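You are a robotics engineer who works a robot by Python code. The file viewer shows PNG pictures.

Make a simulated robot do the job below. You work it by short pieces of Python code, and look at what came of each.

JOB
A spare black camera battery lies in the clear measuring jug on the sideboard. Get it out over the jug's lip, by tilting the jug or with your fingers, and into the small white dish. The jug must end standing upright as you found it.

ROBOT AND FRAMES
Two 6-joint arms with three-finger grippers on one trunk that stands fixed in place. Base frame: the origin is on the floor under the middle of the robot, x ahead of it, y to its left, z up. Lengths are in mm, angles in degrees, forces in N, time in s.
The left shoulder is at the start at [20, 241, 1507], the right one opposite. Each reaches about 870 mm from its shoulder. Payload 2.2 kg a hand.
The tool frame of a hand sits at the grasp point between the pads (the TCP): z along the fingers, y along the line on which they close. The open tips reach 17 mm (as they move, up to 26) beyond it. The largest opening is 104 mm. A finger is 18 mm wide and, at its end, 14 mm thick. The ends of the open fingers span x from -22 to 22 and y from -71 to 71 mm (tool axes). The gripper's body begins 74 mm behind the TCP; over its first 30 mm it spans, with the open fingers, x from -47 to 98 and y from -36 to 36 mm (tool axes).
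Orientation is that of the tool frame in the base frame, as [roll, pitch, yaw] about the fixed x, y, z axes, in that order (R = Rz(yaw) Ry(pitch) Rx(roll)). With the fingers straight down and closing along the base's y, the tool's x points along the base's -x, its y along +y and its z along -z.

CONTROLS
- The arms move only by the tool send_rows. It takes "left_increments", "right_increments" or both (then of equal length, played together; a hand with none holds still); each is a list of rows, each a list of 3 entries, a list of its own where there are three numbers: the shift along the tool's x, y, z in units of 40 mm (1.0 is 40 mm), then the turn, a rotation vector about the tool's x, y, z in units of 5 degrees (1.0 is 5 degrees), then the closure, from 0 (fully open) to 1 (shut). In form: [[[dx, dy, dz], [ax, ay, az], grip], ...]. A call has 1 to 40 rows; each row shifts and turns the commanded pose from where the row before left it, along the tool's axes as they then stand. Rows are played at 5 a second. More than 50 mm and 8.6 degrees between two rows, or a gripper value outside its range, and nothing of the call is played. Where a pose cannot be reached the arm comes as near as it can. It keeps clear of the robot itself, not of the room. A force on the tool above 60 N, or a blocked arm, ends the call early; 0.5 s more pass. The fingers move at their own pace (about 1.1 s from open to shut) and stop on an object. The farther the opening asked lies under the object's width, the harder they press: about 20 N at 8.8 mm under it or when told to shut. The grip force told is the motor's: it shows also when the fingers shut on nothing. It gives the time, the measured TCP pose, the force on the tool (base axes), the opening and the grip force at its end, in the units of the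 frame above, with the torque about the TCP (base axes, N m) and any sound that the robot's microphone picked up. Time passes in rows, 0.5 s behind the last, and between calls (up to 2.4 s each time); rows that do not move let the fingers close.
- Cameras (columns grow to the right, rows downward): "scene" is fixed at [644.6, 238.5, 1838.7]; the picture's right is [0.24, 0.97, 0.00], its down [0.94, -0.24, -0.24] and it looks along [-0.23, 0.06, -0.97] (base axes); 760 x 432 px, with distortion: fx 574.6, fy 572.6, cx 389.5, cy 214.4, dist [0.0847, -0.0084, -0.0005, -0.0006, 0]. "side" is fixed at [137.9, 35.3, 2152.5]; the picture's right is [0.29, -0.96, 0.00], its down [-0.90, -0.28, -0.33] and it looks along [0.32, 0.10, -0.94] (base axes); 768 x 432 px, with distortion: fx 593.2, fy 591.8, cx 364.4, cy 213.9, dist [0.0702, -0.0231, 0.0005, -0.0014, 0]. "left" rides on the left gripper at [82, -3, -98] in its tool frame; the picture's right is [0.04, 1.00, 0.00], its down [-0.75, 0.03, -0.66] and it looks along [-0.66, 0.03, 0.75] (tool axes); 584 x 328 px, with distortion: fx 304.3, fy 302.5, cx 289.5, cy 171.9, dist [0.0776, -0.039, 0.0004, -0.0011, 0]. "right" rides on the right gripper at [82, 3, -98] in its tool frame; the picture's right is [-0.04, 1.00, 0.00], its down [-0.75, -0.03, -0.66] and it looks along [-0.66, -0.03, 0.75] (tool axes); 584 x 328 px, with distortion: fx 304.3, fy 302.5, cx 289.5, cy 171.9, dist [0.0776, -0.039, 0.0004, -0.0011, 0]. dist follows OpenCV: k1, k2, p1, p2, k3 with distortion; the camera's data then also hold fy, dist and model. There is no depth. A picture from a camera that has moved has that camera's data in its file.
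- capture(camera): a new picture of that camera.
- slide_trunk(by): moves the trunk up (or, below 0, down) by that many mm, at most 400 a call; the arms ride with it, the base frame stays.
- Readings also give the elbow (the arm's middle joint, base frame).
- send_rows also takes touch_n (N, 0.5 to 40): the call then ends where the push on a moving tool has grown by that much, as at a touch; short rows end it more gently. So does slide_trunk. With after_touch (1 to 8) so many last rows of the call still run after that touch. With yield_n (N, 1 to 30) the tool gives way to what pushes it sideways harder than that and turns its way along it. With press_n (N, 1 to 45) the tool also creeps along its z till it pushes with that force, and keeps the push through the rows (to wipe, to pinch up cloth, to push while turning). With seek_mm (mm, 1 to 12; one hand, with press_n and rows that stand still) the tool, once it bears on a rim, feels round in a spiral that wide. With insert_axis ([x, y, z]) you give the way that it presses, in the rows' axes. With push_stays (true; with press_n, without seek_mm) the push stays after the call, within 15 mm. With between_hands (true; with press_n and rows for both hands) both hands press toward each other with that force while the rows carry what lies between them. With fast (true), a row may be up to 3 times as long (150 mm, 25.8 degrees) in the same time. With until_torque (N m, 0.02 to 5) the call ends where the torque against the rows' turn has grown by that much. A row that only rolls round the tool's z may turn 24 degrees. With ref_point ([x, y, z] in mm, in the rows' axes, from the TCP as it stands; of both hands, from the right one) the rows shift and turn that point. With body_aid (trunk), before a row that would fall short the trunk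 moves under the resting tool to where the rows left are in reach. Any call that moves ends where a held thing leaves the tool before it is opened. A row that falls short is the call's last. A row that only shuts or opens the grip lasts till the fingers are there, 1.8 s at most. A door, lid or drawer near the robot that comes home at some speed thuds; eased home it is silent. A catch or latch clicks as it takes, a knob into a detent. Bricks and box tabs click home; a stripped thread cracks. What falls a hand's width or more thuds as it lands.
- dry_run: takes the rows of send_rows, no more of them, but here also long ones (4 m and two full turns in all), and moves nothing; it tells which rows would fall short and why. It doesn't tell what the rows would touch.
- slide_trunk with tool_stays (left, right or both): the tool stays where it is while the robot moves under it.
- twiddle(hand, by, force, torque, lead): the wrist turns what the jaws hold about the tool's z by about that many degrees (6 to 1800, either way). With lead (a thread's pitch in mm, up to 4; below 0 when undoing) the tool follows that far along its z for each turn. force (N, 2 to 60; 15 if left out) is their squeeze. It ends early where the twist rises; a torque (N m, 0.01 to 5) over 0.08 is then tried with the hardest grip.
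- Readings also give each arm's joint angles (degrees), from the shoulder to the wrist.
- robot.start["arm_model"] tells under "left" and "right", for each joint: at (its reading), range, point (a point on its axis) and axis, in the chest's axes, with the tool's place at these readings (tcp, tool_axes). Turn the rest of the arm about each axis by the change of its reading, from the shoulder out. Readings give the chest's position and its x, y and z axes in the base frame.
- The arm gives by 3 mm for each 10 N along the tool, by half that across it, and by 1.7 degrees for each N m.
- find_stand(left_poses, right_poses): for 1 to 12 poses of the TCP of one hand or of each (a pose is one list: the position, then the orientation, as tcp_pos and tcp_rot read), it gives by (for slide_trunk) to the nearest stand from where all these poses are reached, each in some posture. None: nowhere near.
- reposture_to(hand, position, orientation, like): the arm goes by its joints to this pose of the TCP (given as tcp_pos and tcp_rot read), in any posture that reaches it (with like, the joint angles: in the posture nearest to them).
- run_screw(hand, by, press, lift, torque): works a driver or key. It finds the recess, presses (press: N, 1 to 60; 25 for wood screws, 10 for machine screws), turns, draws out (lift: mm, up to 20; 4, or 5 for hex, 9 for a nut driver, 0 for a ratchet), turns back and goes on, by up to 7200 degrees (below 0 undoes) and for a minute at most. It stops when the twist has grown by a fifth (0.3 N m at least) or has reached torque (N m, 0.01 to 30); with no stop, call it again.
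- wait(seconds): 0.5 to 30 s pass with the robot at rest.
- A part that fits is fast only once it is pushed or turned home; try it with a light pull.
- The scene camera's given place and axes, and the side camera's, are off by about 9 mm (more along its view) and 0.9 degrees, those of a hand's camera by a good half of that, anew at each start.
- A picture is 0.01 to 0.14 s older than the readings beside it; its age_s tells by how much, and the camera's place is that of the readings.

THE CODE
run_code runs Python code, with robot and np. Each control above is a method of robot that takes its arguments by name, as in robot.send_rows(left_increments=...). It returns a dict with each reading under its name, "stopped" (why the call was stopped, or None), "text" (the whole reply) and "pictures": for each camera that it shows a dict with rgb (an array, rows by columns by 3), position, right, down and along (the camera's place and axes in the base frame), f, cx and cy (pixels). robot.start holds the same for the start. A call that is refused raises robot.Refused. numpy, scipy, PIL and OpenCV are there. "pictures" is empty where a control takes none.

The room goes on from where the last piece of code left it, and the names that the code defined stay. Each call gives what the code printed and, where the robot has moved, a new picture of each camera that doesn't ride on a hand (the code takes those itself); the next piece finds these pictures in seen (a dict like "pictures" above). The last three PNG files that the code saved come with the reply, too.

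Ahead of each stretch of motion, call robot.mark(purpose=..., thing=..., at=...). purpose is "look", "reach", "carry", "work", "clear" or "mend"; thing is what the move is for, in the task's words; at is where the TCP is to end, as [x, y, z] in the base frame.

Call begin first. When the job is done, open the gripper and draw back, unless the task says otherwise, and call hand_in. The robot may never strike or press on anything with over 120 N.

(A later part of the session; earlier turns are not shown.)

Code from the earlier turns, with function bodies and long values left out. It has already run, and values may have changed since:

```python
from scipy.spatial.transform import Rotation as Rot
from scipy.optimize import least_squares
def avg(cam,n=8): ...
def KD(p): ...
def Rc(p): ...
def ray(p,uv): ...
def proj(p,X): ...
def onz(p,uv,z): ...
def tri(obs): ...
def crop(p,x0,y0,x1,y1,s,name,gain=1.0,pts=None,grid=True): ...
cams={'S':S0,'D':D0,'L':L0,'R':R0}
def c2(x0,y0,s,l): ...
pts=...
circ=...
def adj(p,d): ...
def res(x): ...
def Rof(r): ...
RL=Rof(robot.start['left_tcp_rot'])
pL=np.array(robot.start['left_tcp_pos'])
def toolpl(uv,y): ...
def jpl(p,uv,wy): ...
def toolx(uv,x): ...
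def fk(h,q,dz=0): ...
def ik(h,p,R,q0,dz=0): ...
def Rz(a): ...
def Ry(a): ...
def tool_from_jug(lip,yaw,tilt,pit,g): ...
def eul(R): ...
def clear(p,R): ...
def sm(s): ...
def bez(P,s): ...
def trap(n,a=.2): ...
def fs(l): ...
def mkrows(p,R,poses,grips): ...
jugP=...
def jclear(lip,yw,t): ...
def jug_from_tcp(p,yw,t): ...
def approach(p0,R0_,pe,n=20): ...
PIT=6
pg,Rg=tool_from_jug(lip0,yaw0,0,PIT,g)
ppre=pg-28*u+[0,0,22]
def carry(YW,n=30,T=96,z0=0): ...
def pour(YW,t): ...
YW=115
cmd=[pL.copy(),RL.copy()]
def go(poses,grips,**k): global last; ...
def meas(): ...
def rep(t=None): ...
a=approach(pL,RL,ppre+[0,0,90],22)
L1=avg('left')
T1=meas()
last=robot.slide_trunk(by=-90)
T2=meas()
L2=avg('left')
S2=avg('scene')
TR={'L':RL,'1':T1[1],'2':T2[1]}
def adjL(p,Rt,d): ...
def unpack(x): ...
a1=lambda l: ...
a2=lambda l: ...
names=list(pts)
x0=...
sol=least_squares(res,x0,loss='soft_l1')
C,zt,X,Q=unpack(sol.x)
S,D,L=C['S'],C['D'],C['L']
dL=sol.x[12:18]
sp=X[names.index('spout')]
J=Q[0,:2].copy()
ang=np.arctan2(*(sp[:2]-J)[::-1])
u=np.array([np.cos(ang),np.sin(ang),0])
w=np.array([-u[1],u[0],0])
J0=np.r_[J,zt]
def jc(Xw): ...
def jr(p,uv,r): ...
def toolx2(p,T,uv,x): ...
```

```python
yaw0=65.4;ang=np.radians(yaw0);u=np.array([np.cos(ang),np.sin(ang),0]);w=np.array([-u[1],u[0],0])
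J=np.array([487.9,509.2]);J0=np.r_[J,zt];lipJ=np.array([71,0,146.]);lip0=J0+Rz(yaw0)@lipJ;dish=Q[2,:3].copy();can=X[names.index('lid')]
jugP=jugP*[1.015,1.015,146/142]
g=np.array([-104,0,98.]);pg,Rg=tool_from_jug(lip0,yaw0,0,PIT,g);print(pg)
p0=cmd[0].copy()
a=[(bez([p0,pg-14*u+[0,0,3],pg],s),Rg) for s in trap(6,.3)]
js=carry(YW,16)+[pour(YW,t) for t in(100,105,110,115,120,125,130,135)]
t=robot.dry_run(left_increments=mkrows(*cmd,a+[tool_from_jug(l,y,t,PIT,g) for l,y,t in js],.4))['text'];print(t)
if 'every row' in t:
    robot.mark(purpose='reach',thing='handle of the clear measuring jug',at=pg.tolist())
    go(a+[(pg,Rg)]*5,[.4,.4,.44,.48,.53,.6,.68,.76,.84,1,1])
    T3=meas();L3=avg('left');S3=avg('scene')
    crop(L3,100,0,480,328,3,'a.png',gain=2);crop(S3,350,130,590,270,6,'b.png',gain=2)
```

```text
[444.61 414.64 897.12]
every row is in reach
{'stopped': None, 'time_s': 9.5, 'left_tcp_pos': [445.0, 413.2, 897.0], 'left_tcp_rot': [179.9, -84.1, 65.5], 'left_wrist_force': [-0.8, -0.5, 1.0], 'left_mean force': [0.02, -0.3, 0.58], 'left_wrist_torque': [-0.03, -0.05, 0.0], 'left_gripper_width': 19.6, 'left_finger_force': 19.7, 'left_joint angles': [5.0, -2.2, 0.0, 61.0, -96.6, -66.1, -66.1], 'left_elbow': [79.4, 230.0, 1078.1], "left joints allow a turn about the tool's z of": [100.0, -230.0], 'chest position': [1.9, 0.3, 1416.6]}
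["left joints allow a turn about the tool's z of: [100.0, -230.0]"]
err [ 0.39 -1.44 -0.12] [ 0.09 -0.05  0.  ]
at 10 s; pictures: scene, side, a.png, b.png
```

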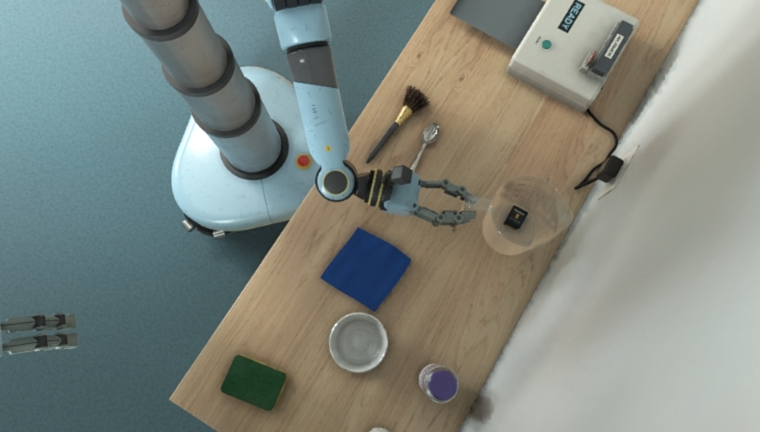

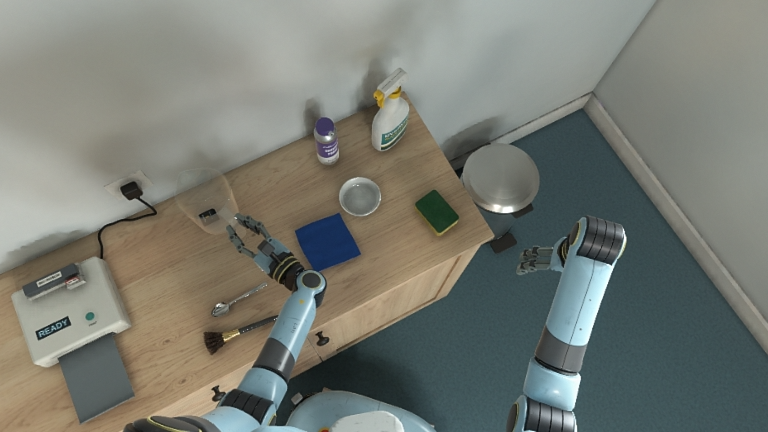

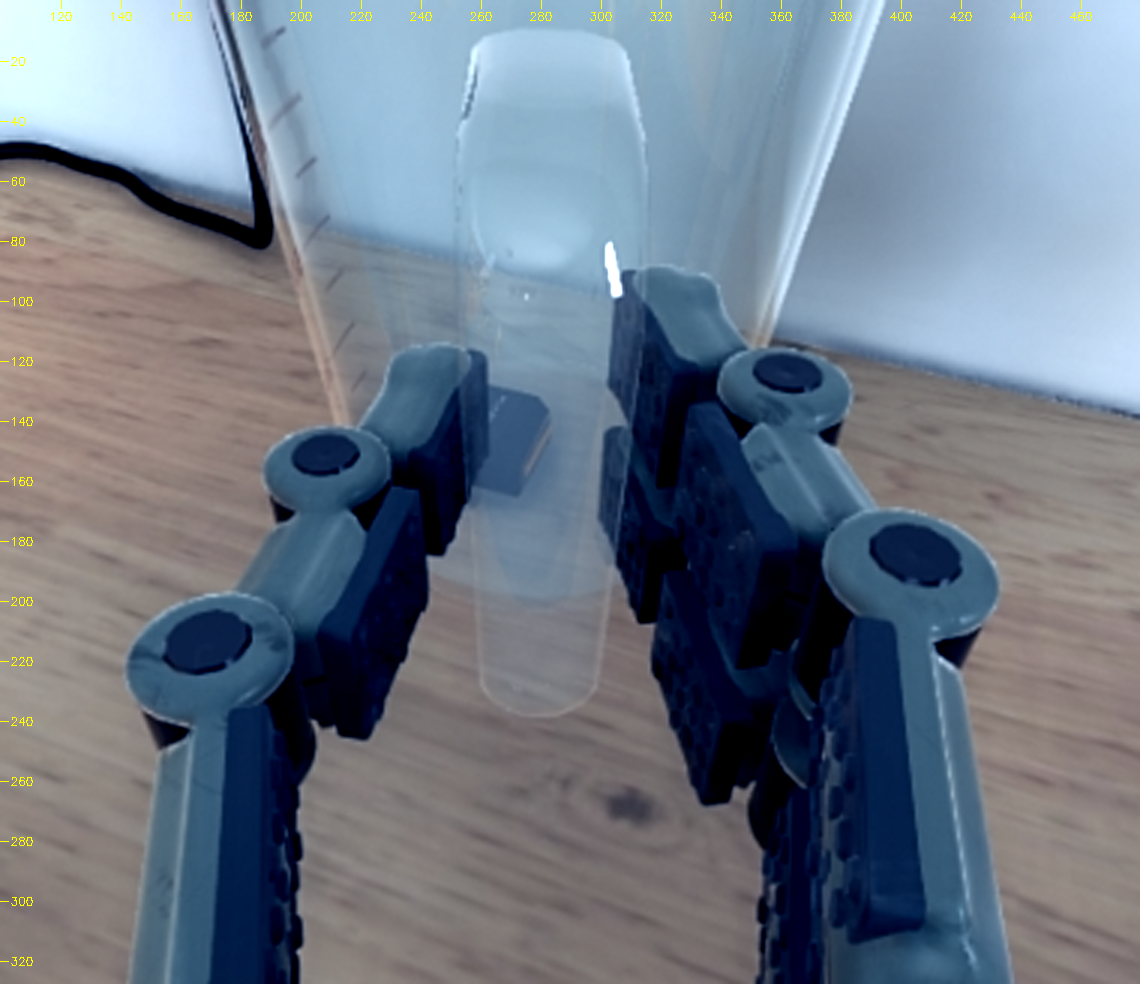

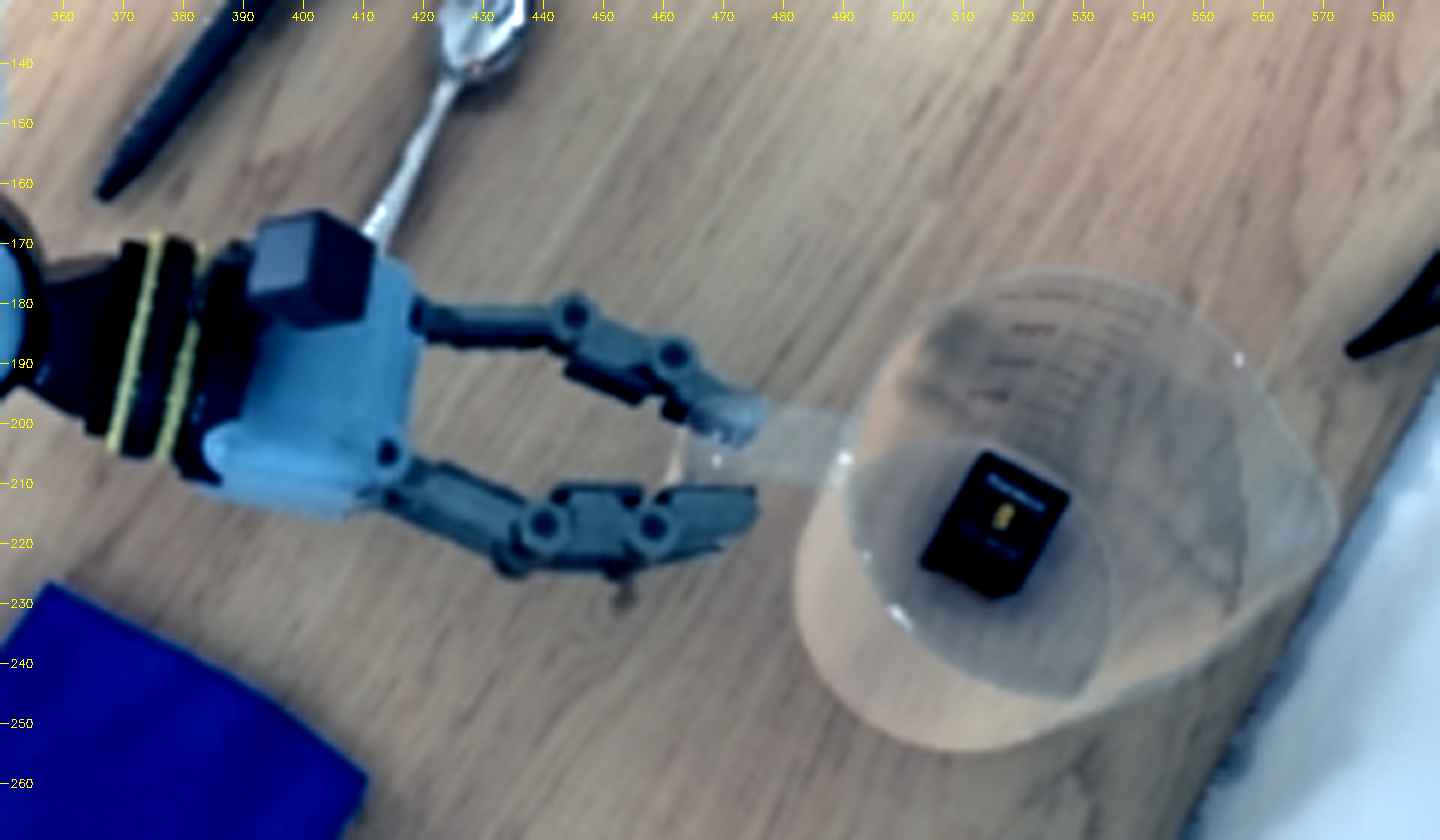

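```python
pe,_=tool_from_jug(*pour(YW,96),PIT,g)
robot.mark(purpose='carry',thing='clear measuring jug with the battery',at=pe.tolist())
plift=pg+[0,0,35]-3*u
go([(pg+(plift-pg)*s,Rg) for s in trap(5,.3)],1)
T4=meas();L4=avg('left',4);S4=avg('scene',4)
crop(L4,100,0,480,328,3,'a.png',gain=2);crop(S4,350,130,590,270,6,'b.png',gain=2)
```

```text
{'stopped': None, 'time_s': 10.8, 'left_tcp_pos': [443.8, 410.7, 931.9], 'left_tcp_rot': [-179.0, -83.9, 64.5], 'left_wrist_force': [0.3, -0.3, -2.0], 'left_wrist_torque': [-0.07, 0.03, -0.03], 'left_gripper_width': 20.5, 'left_finger_force': 0.0, 'left_joint angles': [1.7, -2.7, 0.0, 71.9, -93.6, -65.5, -74.6], 'left_elbow': [61.0, 225.6, 1076.4], "left joints allow a turn about the tool's z of": [90.0, -240.0], 'chest position': [2.1, 0.5, 1416.6]}
["left joints allow a turn about the tool's z of: [90.0, -240.0]"]
err [ 0.44 -1.21 -0.22] [-0.05  0.14  0.09]
at 11 s; pictures: scene, side, a.png, b.png
```

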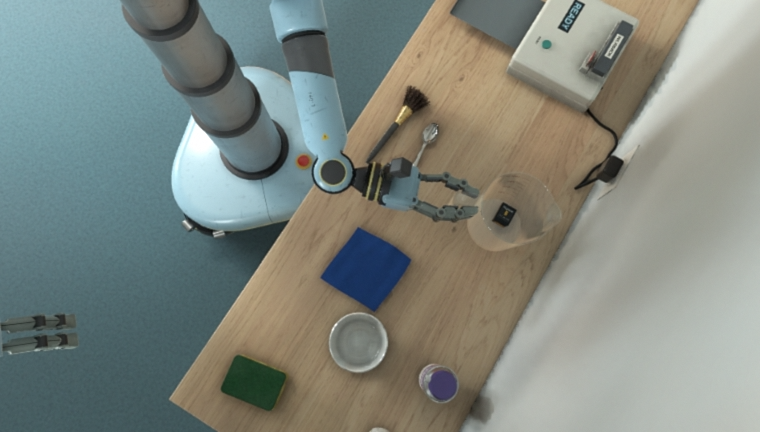

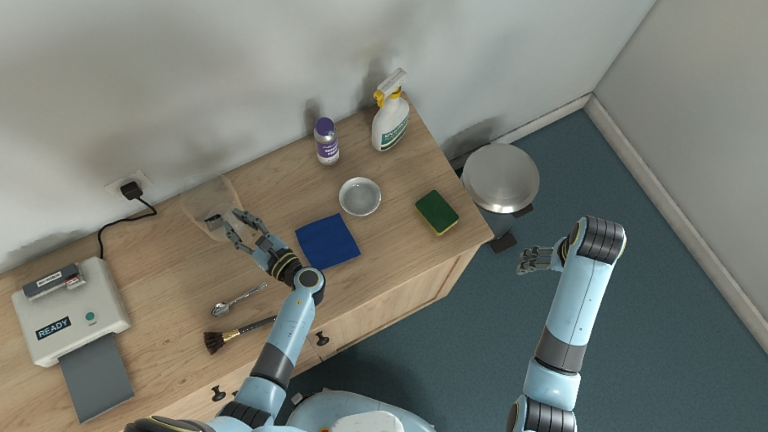

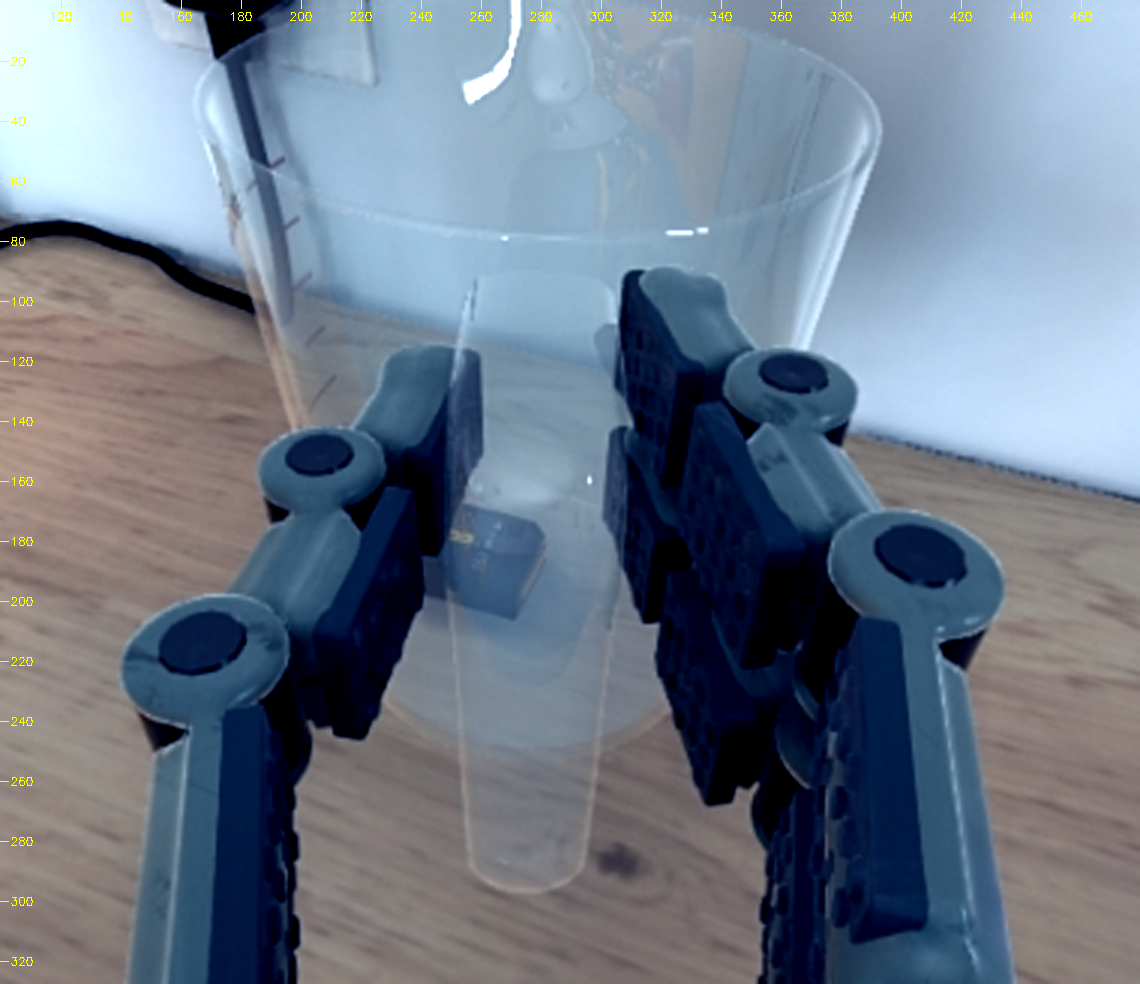

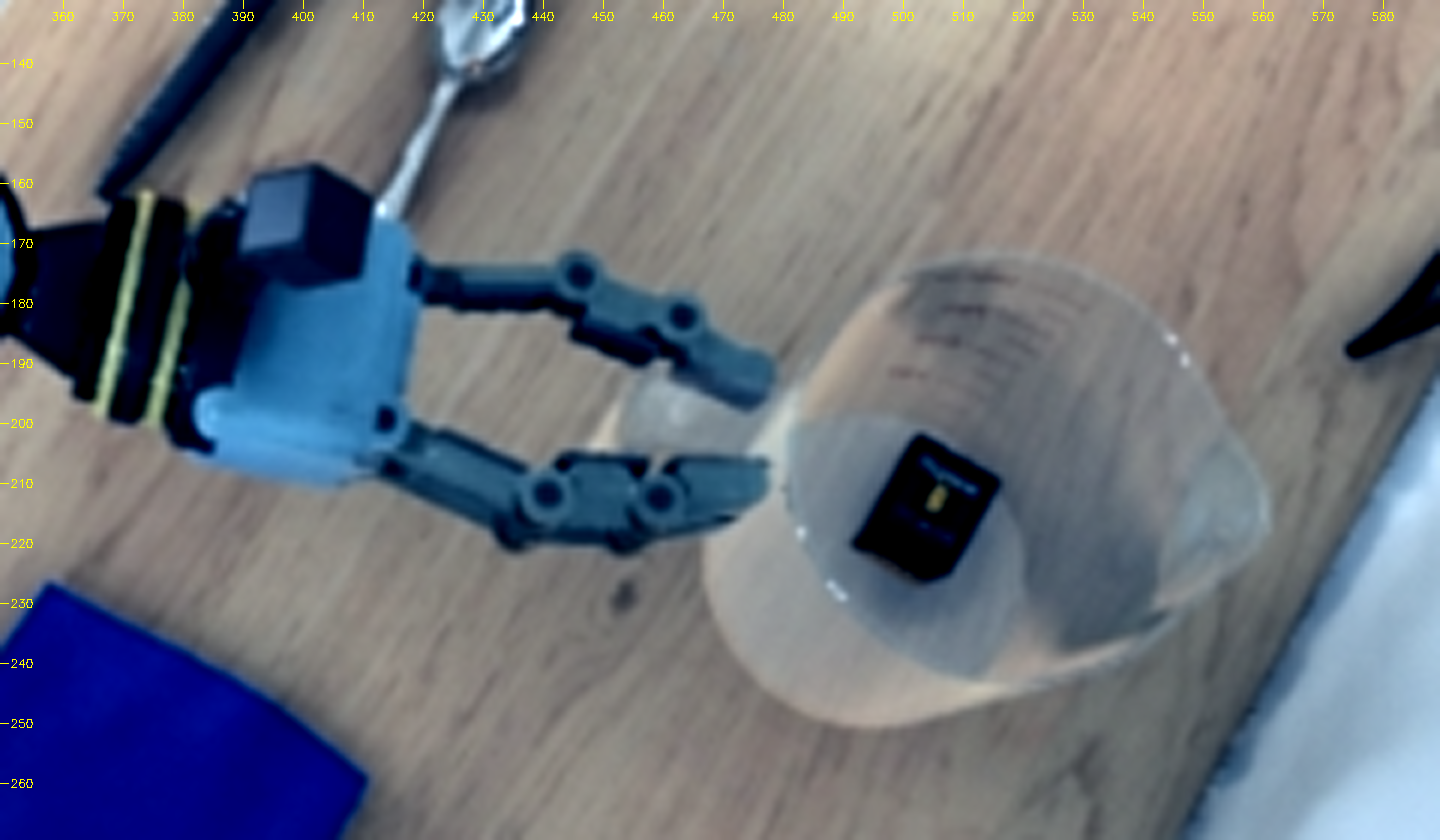

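```python
print(last['text'])
last=robot.wait(seconds=0.5);print(last['text'])
T4=meas();L4=avg('left');S4=avg('scene');D4=avg('side')
crop(L4,100,0,480,328,3,'a.png',gain=2.5);crop(S4,430,155,575,265,8,'b.png',gain=3);crop(D4,165,160,295,280,8,'c.png',gain=3)
```

```text
time_s: 10.8
left_tcp_pos: [443.8, 410.7, 931.9]
left_tcp_rot: [-179.0, -83.9, 64.5]
left_wrist_force: [0.3, -0.3, -2.0]
left_wrist_torque: [-0.07, 0.03, -0.03]
left_gripper_width: 20.5
left_finger_force: 0.0
left_joint angles: [1.7, -2.7, 0.0, 71.9, -93.6, -65.5, -74.6]
left_elbow: [61.0, 225.6, 1076.4]
right_tcp_pos: [515.2, -240.6, 1026.6]
right_tcp_rot: [-179.9, -0.1, 179.9]
right_wrist_force: [0.2, -0.7, -0.4]
right_wrist_torque: [0.0, -0.01, -0.01]
right_gripper_width: 104.0
right_finger_force: 0.2
right_joint angles: [29.5, 0.0, 0.0, 85.8, -0.1, -115.2, 0.0]
right_elbow: [215.7, -242.0, 1131.9]
left joints allow a turn about the tool's z of: [90.0, -240.0]
trunk travel left (down, up): [-609.0, 133.0]
chest position: [2.1, 0.5, 1416.6]
chest axes: [[1.0, 0.0, -0.0042], [0.0, 1.0, -0.0001], [0.0042, 0.0001, 1.0]]
time_s: 11.3
left_tcp_pos: [444.1, 410.4, 931.7]
left_tcp_rot: [179.9, -84.0, 65.2]
left_wrist_force: [0.7, -0.2, 0.1]
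left_mean force: [0.21, -0.15, -1.14]
left_wrist_torque: [0.13, -0.2, -0.1]
left_gripper_width: 16.7
left_finger_force: 10.5
left_joint angles: [1.7, -2.7, 0.0, 71.9, -93.7, -65.4, -74.4]
left_elbow: [61.0, 225.6, 1076.4]
right_tcp_pos: [515.2, -240.7, 1026.5]
right_tcp_rot: [-179.9, -0.1, 179.9]
right_wrist_force: [0.6, -0.1, 0.1]
right_mean force: [0.26, 0.01, -0.51]
right_wrist_torque: [0.02, -0.01, -0.02]
right_gripper_width: 104.0
right_finger_force: 0.1
right_joint angles: [29.5, 0.0, 0.0, 85.9, -0.1, -115.2, 0.0]
right_elbow: [215.7, -242.0, 1131.9]
trunk travel left (down, up): [-609.0, 133.0]
chest position: [2.3, 0.5, 1416.6]
chest axes: [[1.0, -0.0001, -0.0044], [0.0001, 1.0, 0.0], [0.0044, 0.0, 1.0]]
at 11 s; pictures: scene, side, a.png, b.png, c.png
```

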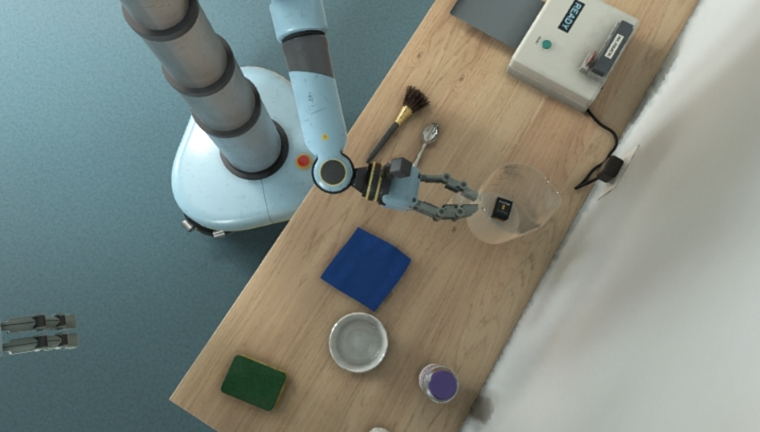

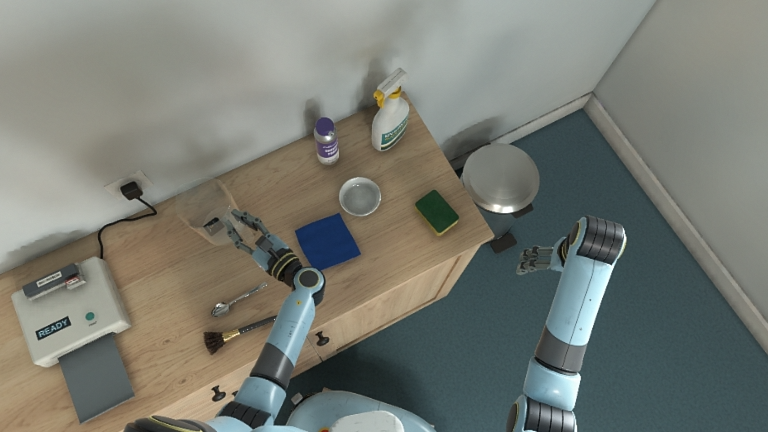

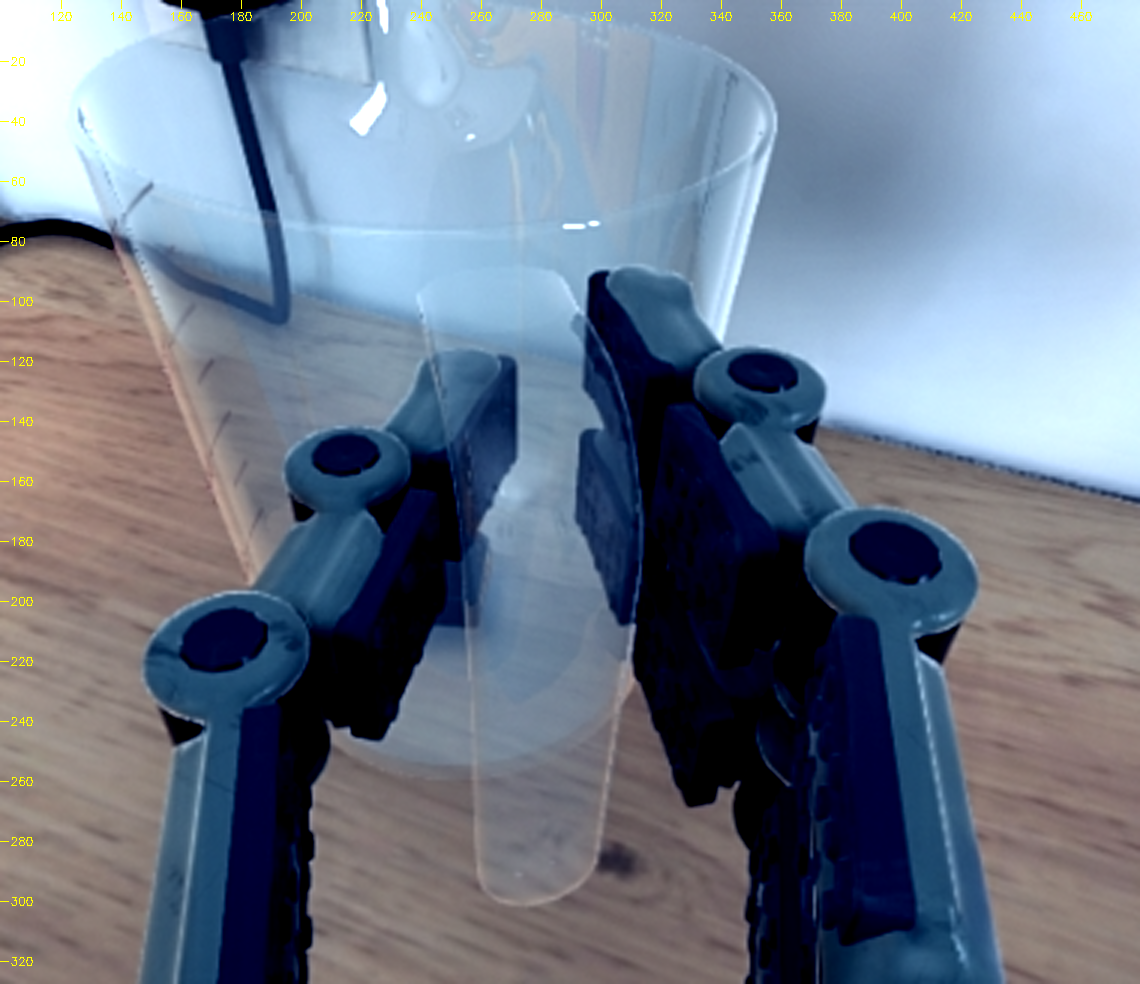

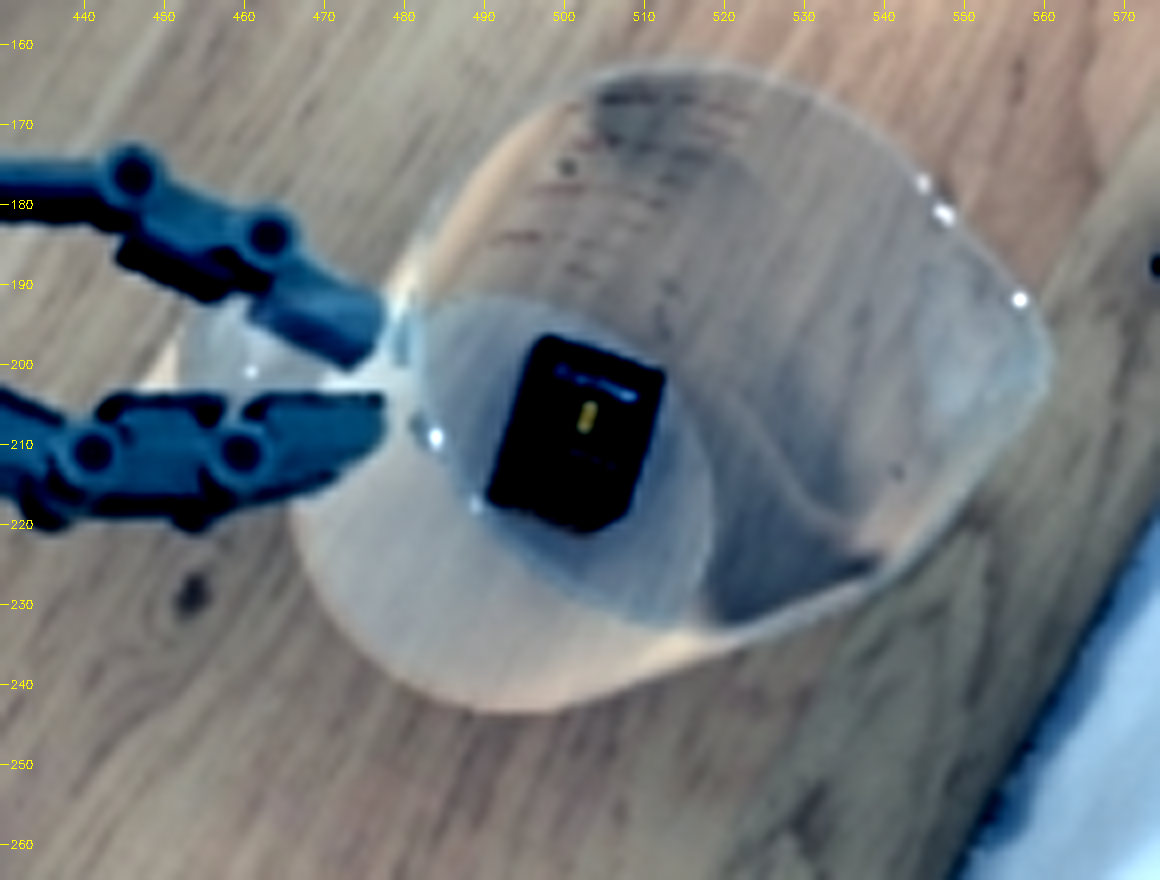

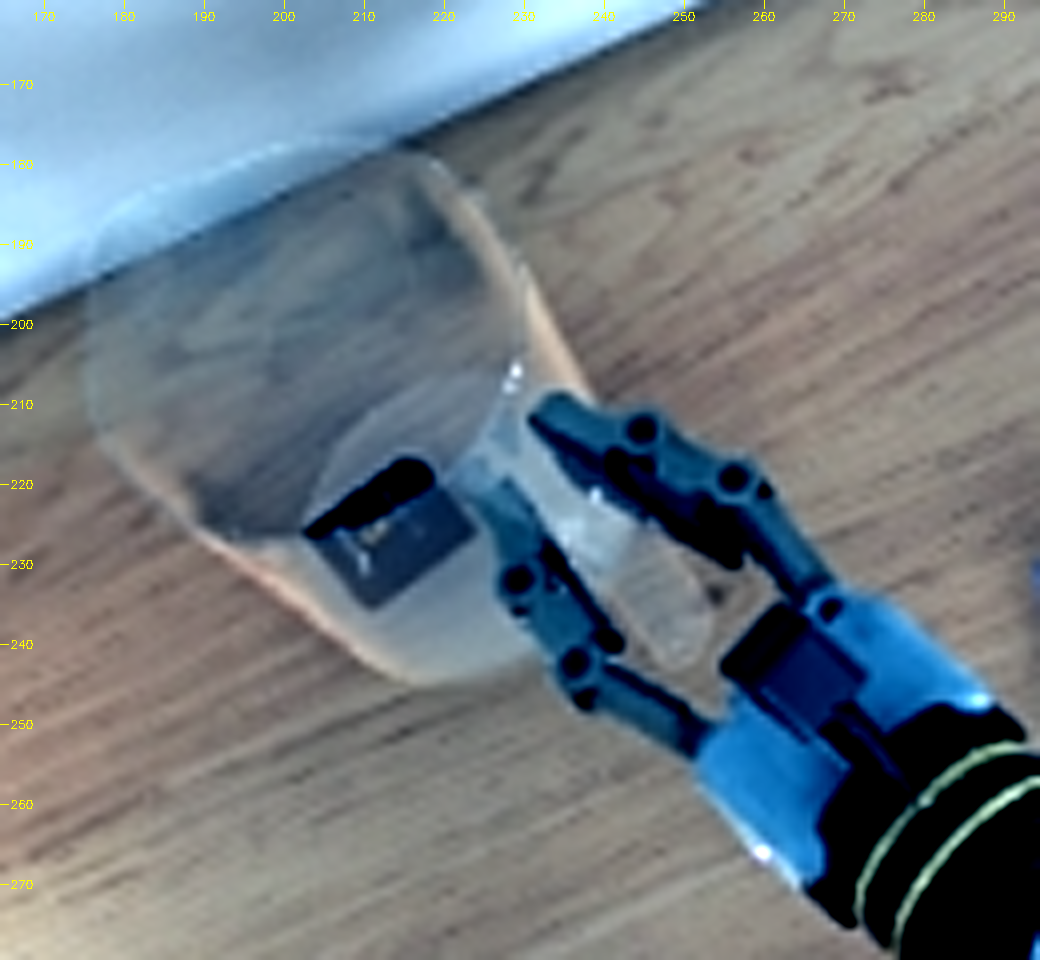

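```python
RR,RB,HJ=59.8,51.2,146.
def Rj_(x): return Rz(x[3])@Ry(x[4])@Rot.from_euler('x',x[5],degrees=True).as_matrix()
tt=np.radians(np.arange(0,360,.5))
rimJ=np.c_[RR*np.cos(tt),RR*np.sin(tt),0*tt+HJ];baseJ=np.c_[RB*np.cos(tt),RB*np.sin(tt),0*tt+2.5]
def fitjug(obs,x0,flat=False):
    def f(x):
        R=Rj_(x);r=[]
        for cam,kind,l in obs:
            if isinstance(kind,str):
                P=proj(cam,(rimJ if kind=='rim' else baseJ)@R.T+x[:3])
                for uv in l:
                    i=np.argmin(np.linalg.norm(P-uv,axis=1));t=P[(i+1)%len(P)]-P[i-1];t/=np.linalg.norm(t);d=uv-P[i];r.append(d[0]*t[1]-d[1]*t[0])
            else: r+=list(proj(cam,R@np.array(kind,float)+x[:3])[0]-l[0])
        if flat: r+=[(x[2]-zt)*5,x[4]*10,x[5]*10]
        return np.array(r)
    s=least_squares(f,x0,loss='soft_l1',diff_step=None);print('jug',s.x,'res',np.round(s.fun,1));return s.x
Lc=adjL(L4,T4[1],dL);b=lambda l:c2(430,155,8,l);d_=lambda l:c2(165,160,8,l)
x4=fitjug([(Lc,'rim',a2([(72,110),(130,175),(260,218),(420,232),(574,226),(700,190),(776,120),(740,65),(130,50)])),
(Lc,'base',a2([(350,745),(450,775),(560,755),(630,690)])),(Lc,[-96,0,26],a2([(530,905)])),
(S,'rim',b([(690,60),(600,73),(820,100),(923,182),(436,437),(477,505),(560,585),(690,632),(415,260)])),
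(S,'base',b([(293,520),(330,620),(410,690),(510,714)])),(S,[71,0,146],b([(1053,355)])),
(D,'rim',d_([(516,371),(435,165),(330,137),(88,400),(200,535)])),(D,'base',d_([(380,670),(440,686),(510,668)]))],np.r_[460,485,803,79,4,0])
print(np.min((baseJ@Rj_(x4).T+x4[:3])[:,2])-2.5,np.max((baseJ@Rj_(x4).T+x4[:3])[:,2])-2.5,'bar',Rj_(x4)@[-96,0,98]+x4[:3])
crop(S4,440,0,660,140,5,'a.png');crop(D4,0,230,170,432,5,'b.png')
```

```text
jug [458.72 483.69 804.56  75.07   5.58   0.11] res [-2.6 -0.3 -0.2  0.6 -0.6  0.5  1.5  0.9 -1.2 -0.5 -0.4 -0.3  2.1 -0.2  0.1  1.6  1.7  2.   1.3 -0.2 -0.3 -1.1 -1.6  0.   0.1 -1.2 -1.7 -1.6 -0.8 -1.   0.1
 -1.7 -2.1  0.7  1.4  2.8  2.3  2.6]
799.5691818488496 809.5200659880834 bar [436.75 400.52 911.42]
at 11 s; pictures: a.png, b.png
```

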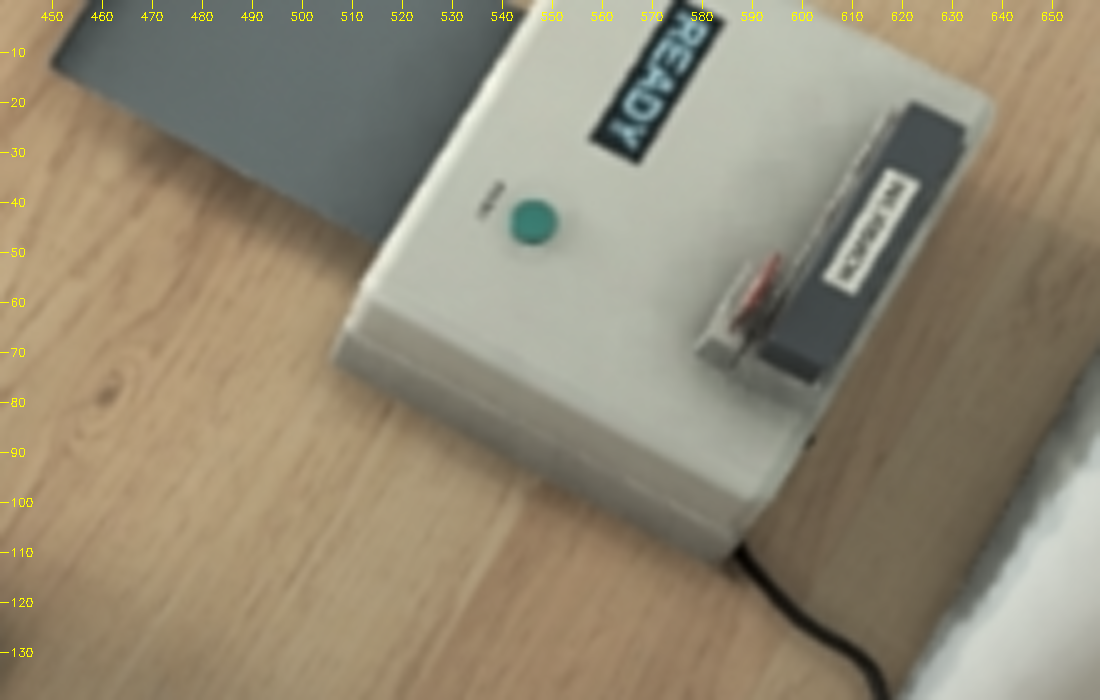

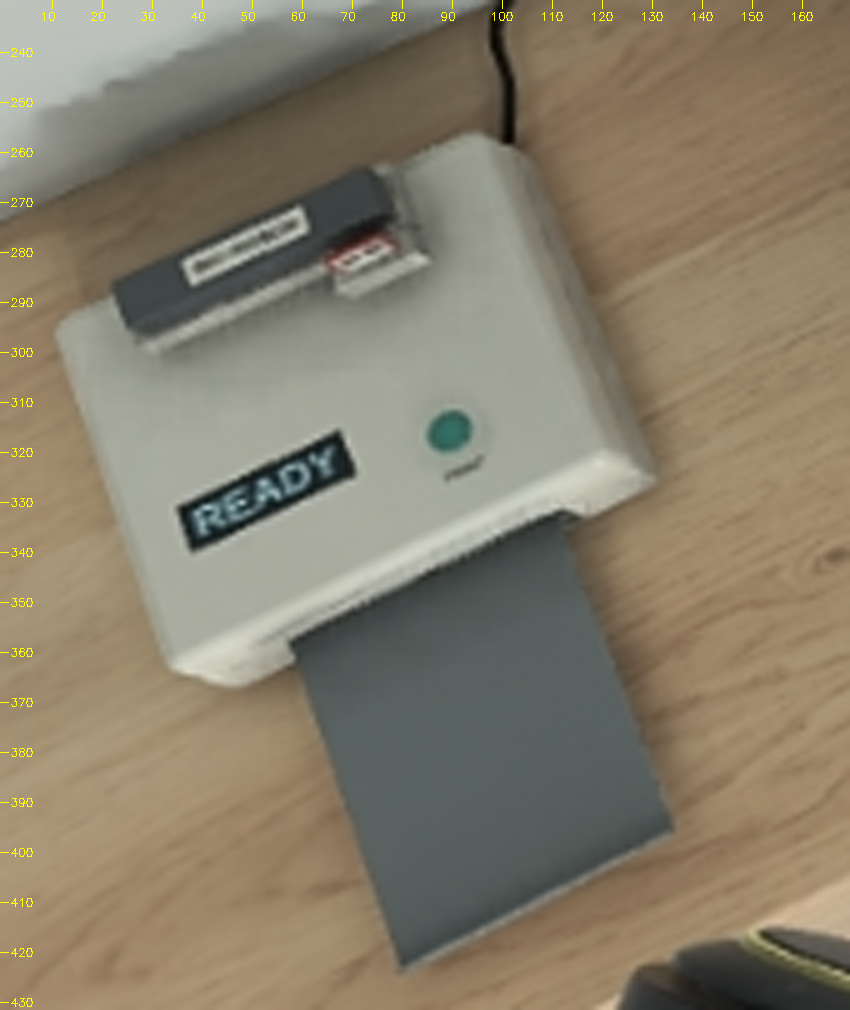

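```python
p0=cmd[0].copy();p1=p0-13*u+[0,0,-17];p2=np.array([432,385,897.])
a=[(p0+(p1-p0)*s,Rg) for s in(.15,.4,.7,1)]+[(p1+(p2-p1)*s,Rg) for s in(.25,.55,.85,1)]
gr=[.8,.8,.8,.8,.72,.62,.55,.5]
t=robot.dry_run(left_increments=mkrows(*cmd,a,gr))['text'];print(t)
robot.mark(purpose='mend',thing='clear measuring jug',at=p2.tolist())
go(a,gr)
T5=meas();L5=avg('left');S5=avg('scene');D5=avg('side')
crop(L5,100,0,480,328,3,'a.png',gain=2.5);crop(S5,430,145,575,255,8,'b.png',gain=3);crop(D5,165,160,295,280,8,'c.png',gain=3)
```

```text
every row is in reach
{'stopped': None, 'time_s': 13.5, 'left_tcp_pos': [431.6, 383.7, 896.9], 'left_tcp_rot': [179.8, -84.1, 65.5], 'left_wrist_force': [0.3, 1.0, -0.4], 'left_wrist_torque': [0.01, 0.01, 0.0], 'left_gripper_width': 51.8, 'left_finger_force': 0.0, 'left_joint angles': [2.8, -5.5, 0.0, 63.2, -99.6, -67.5, -66.3], 'left_elbow': [64.7, 209.9, 1076.4], "left joints allow a turn about the tool's z of": [100.0, -230.0], 'chest position': [2.1, 0.4, 1416.6]}
["left joints allow a turn about the tool's z of: [100.0, -230.0]"]
err [-0.4 -1.3 -0.1] [ 0.08 -0.06 -0.1 ]
at 13 s; pictures: scene, side, a.png, b.png, c.png
```

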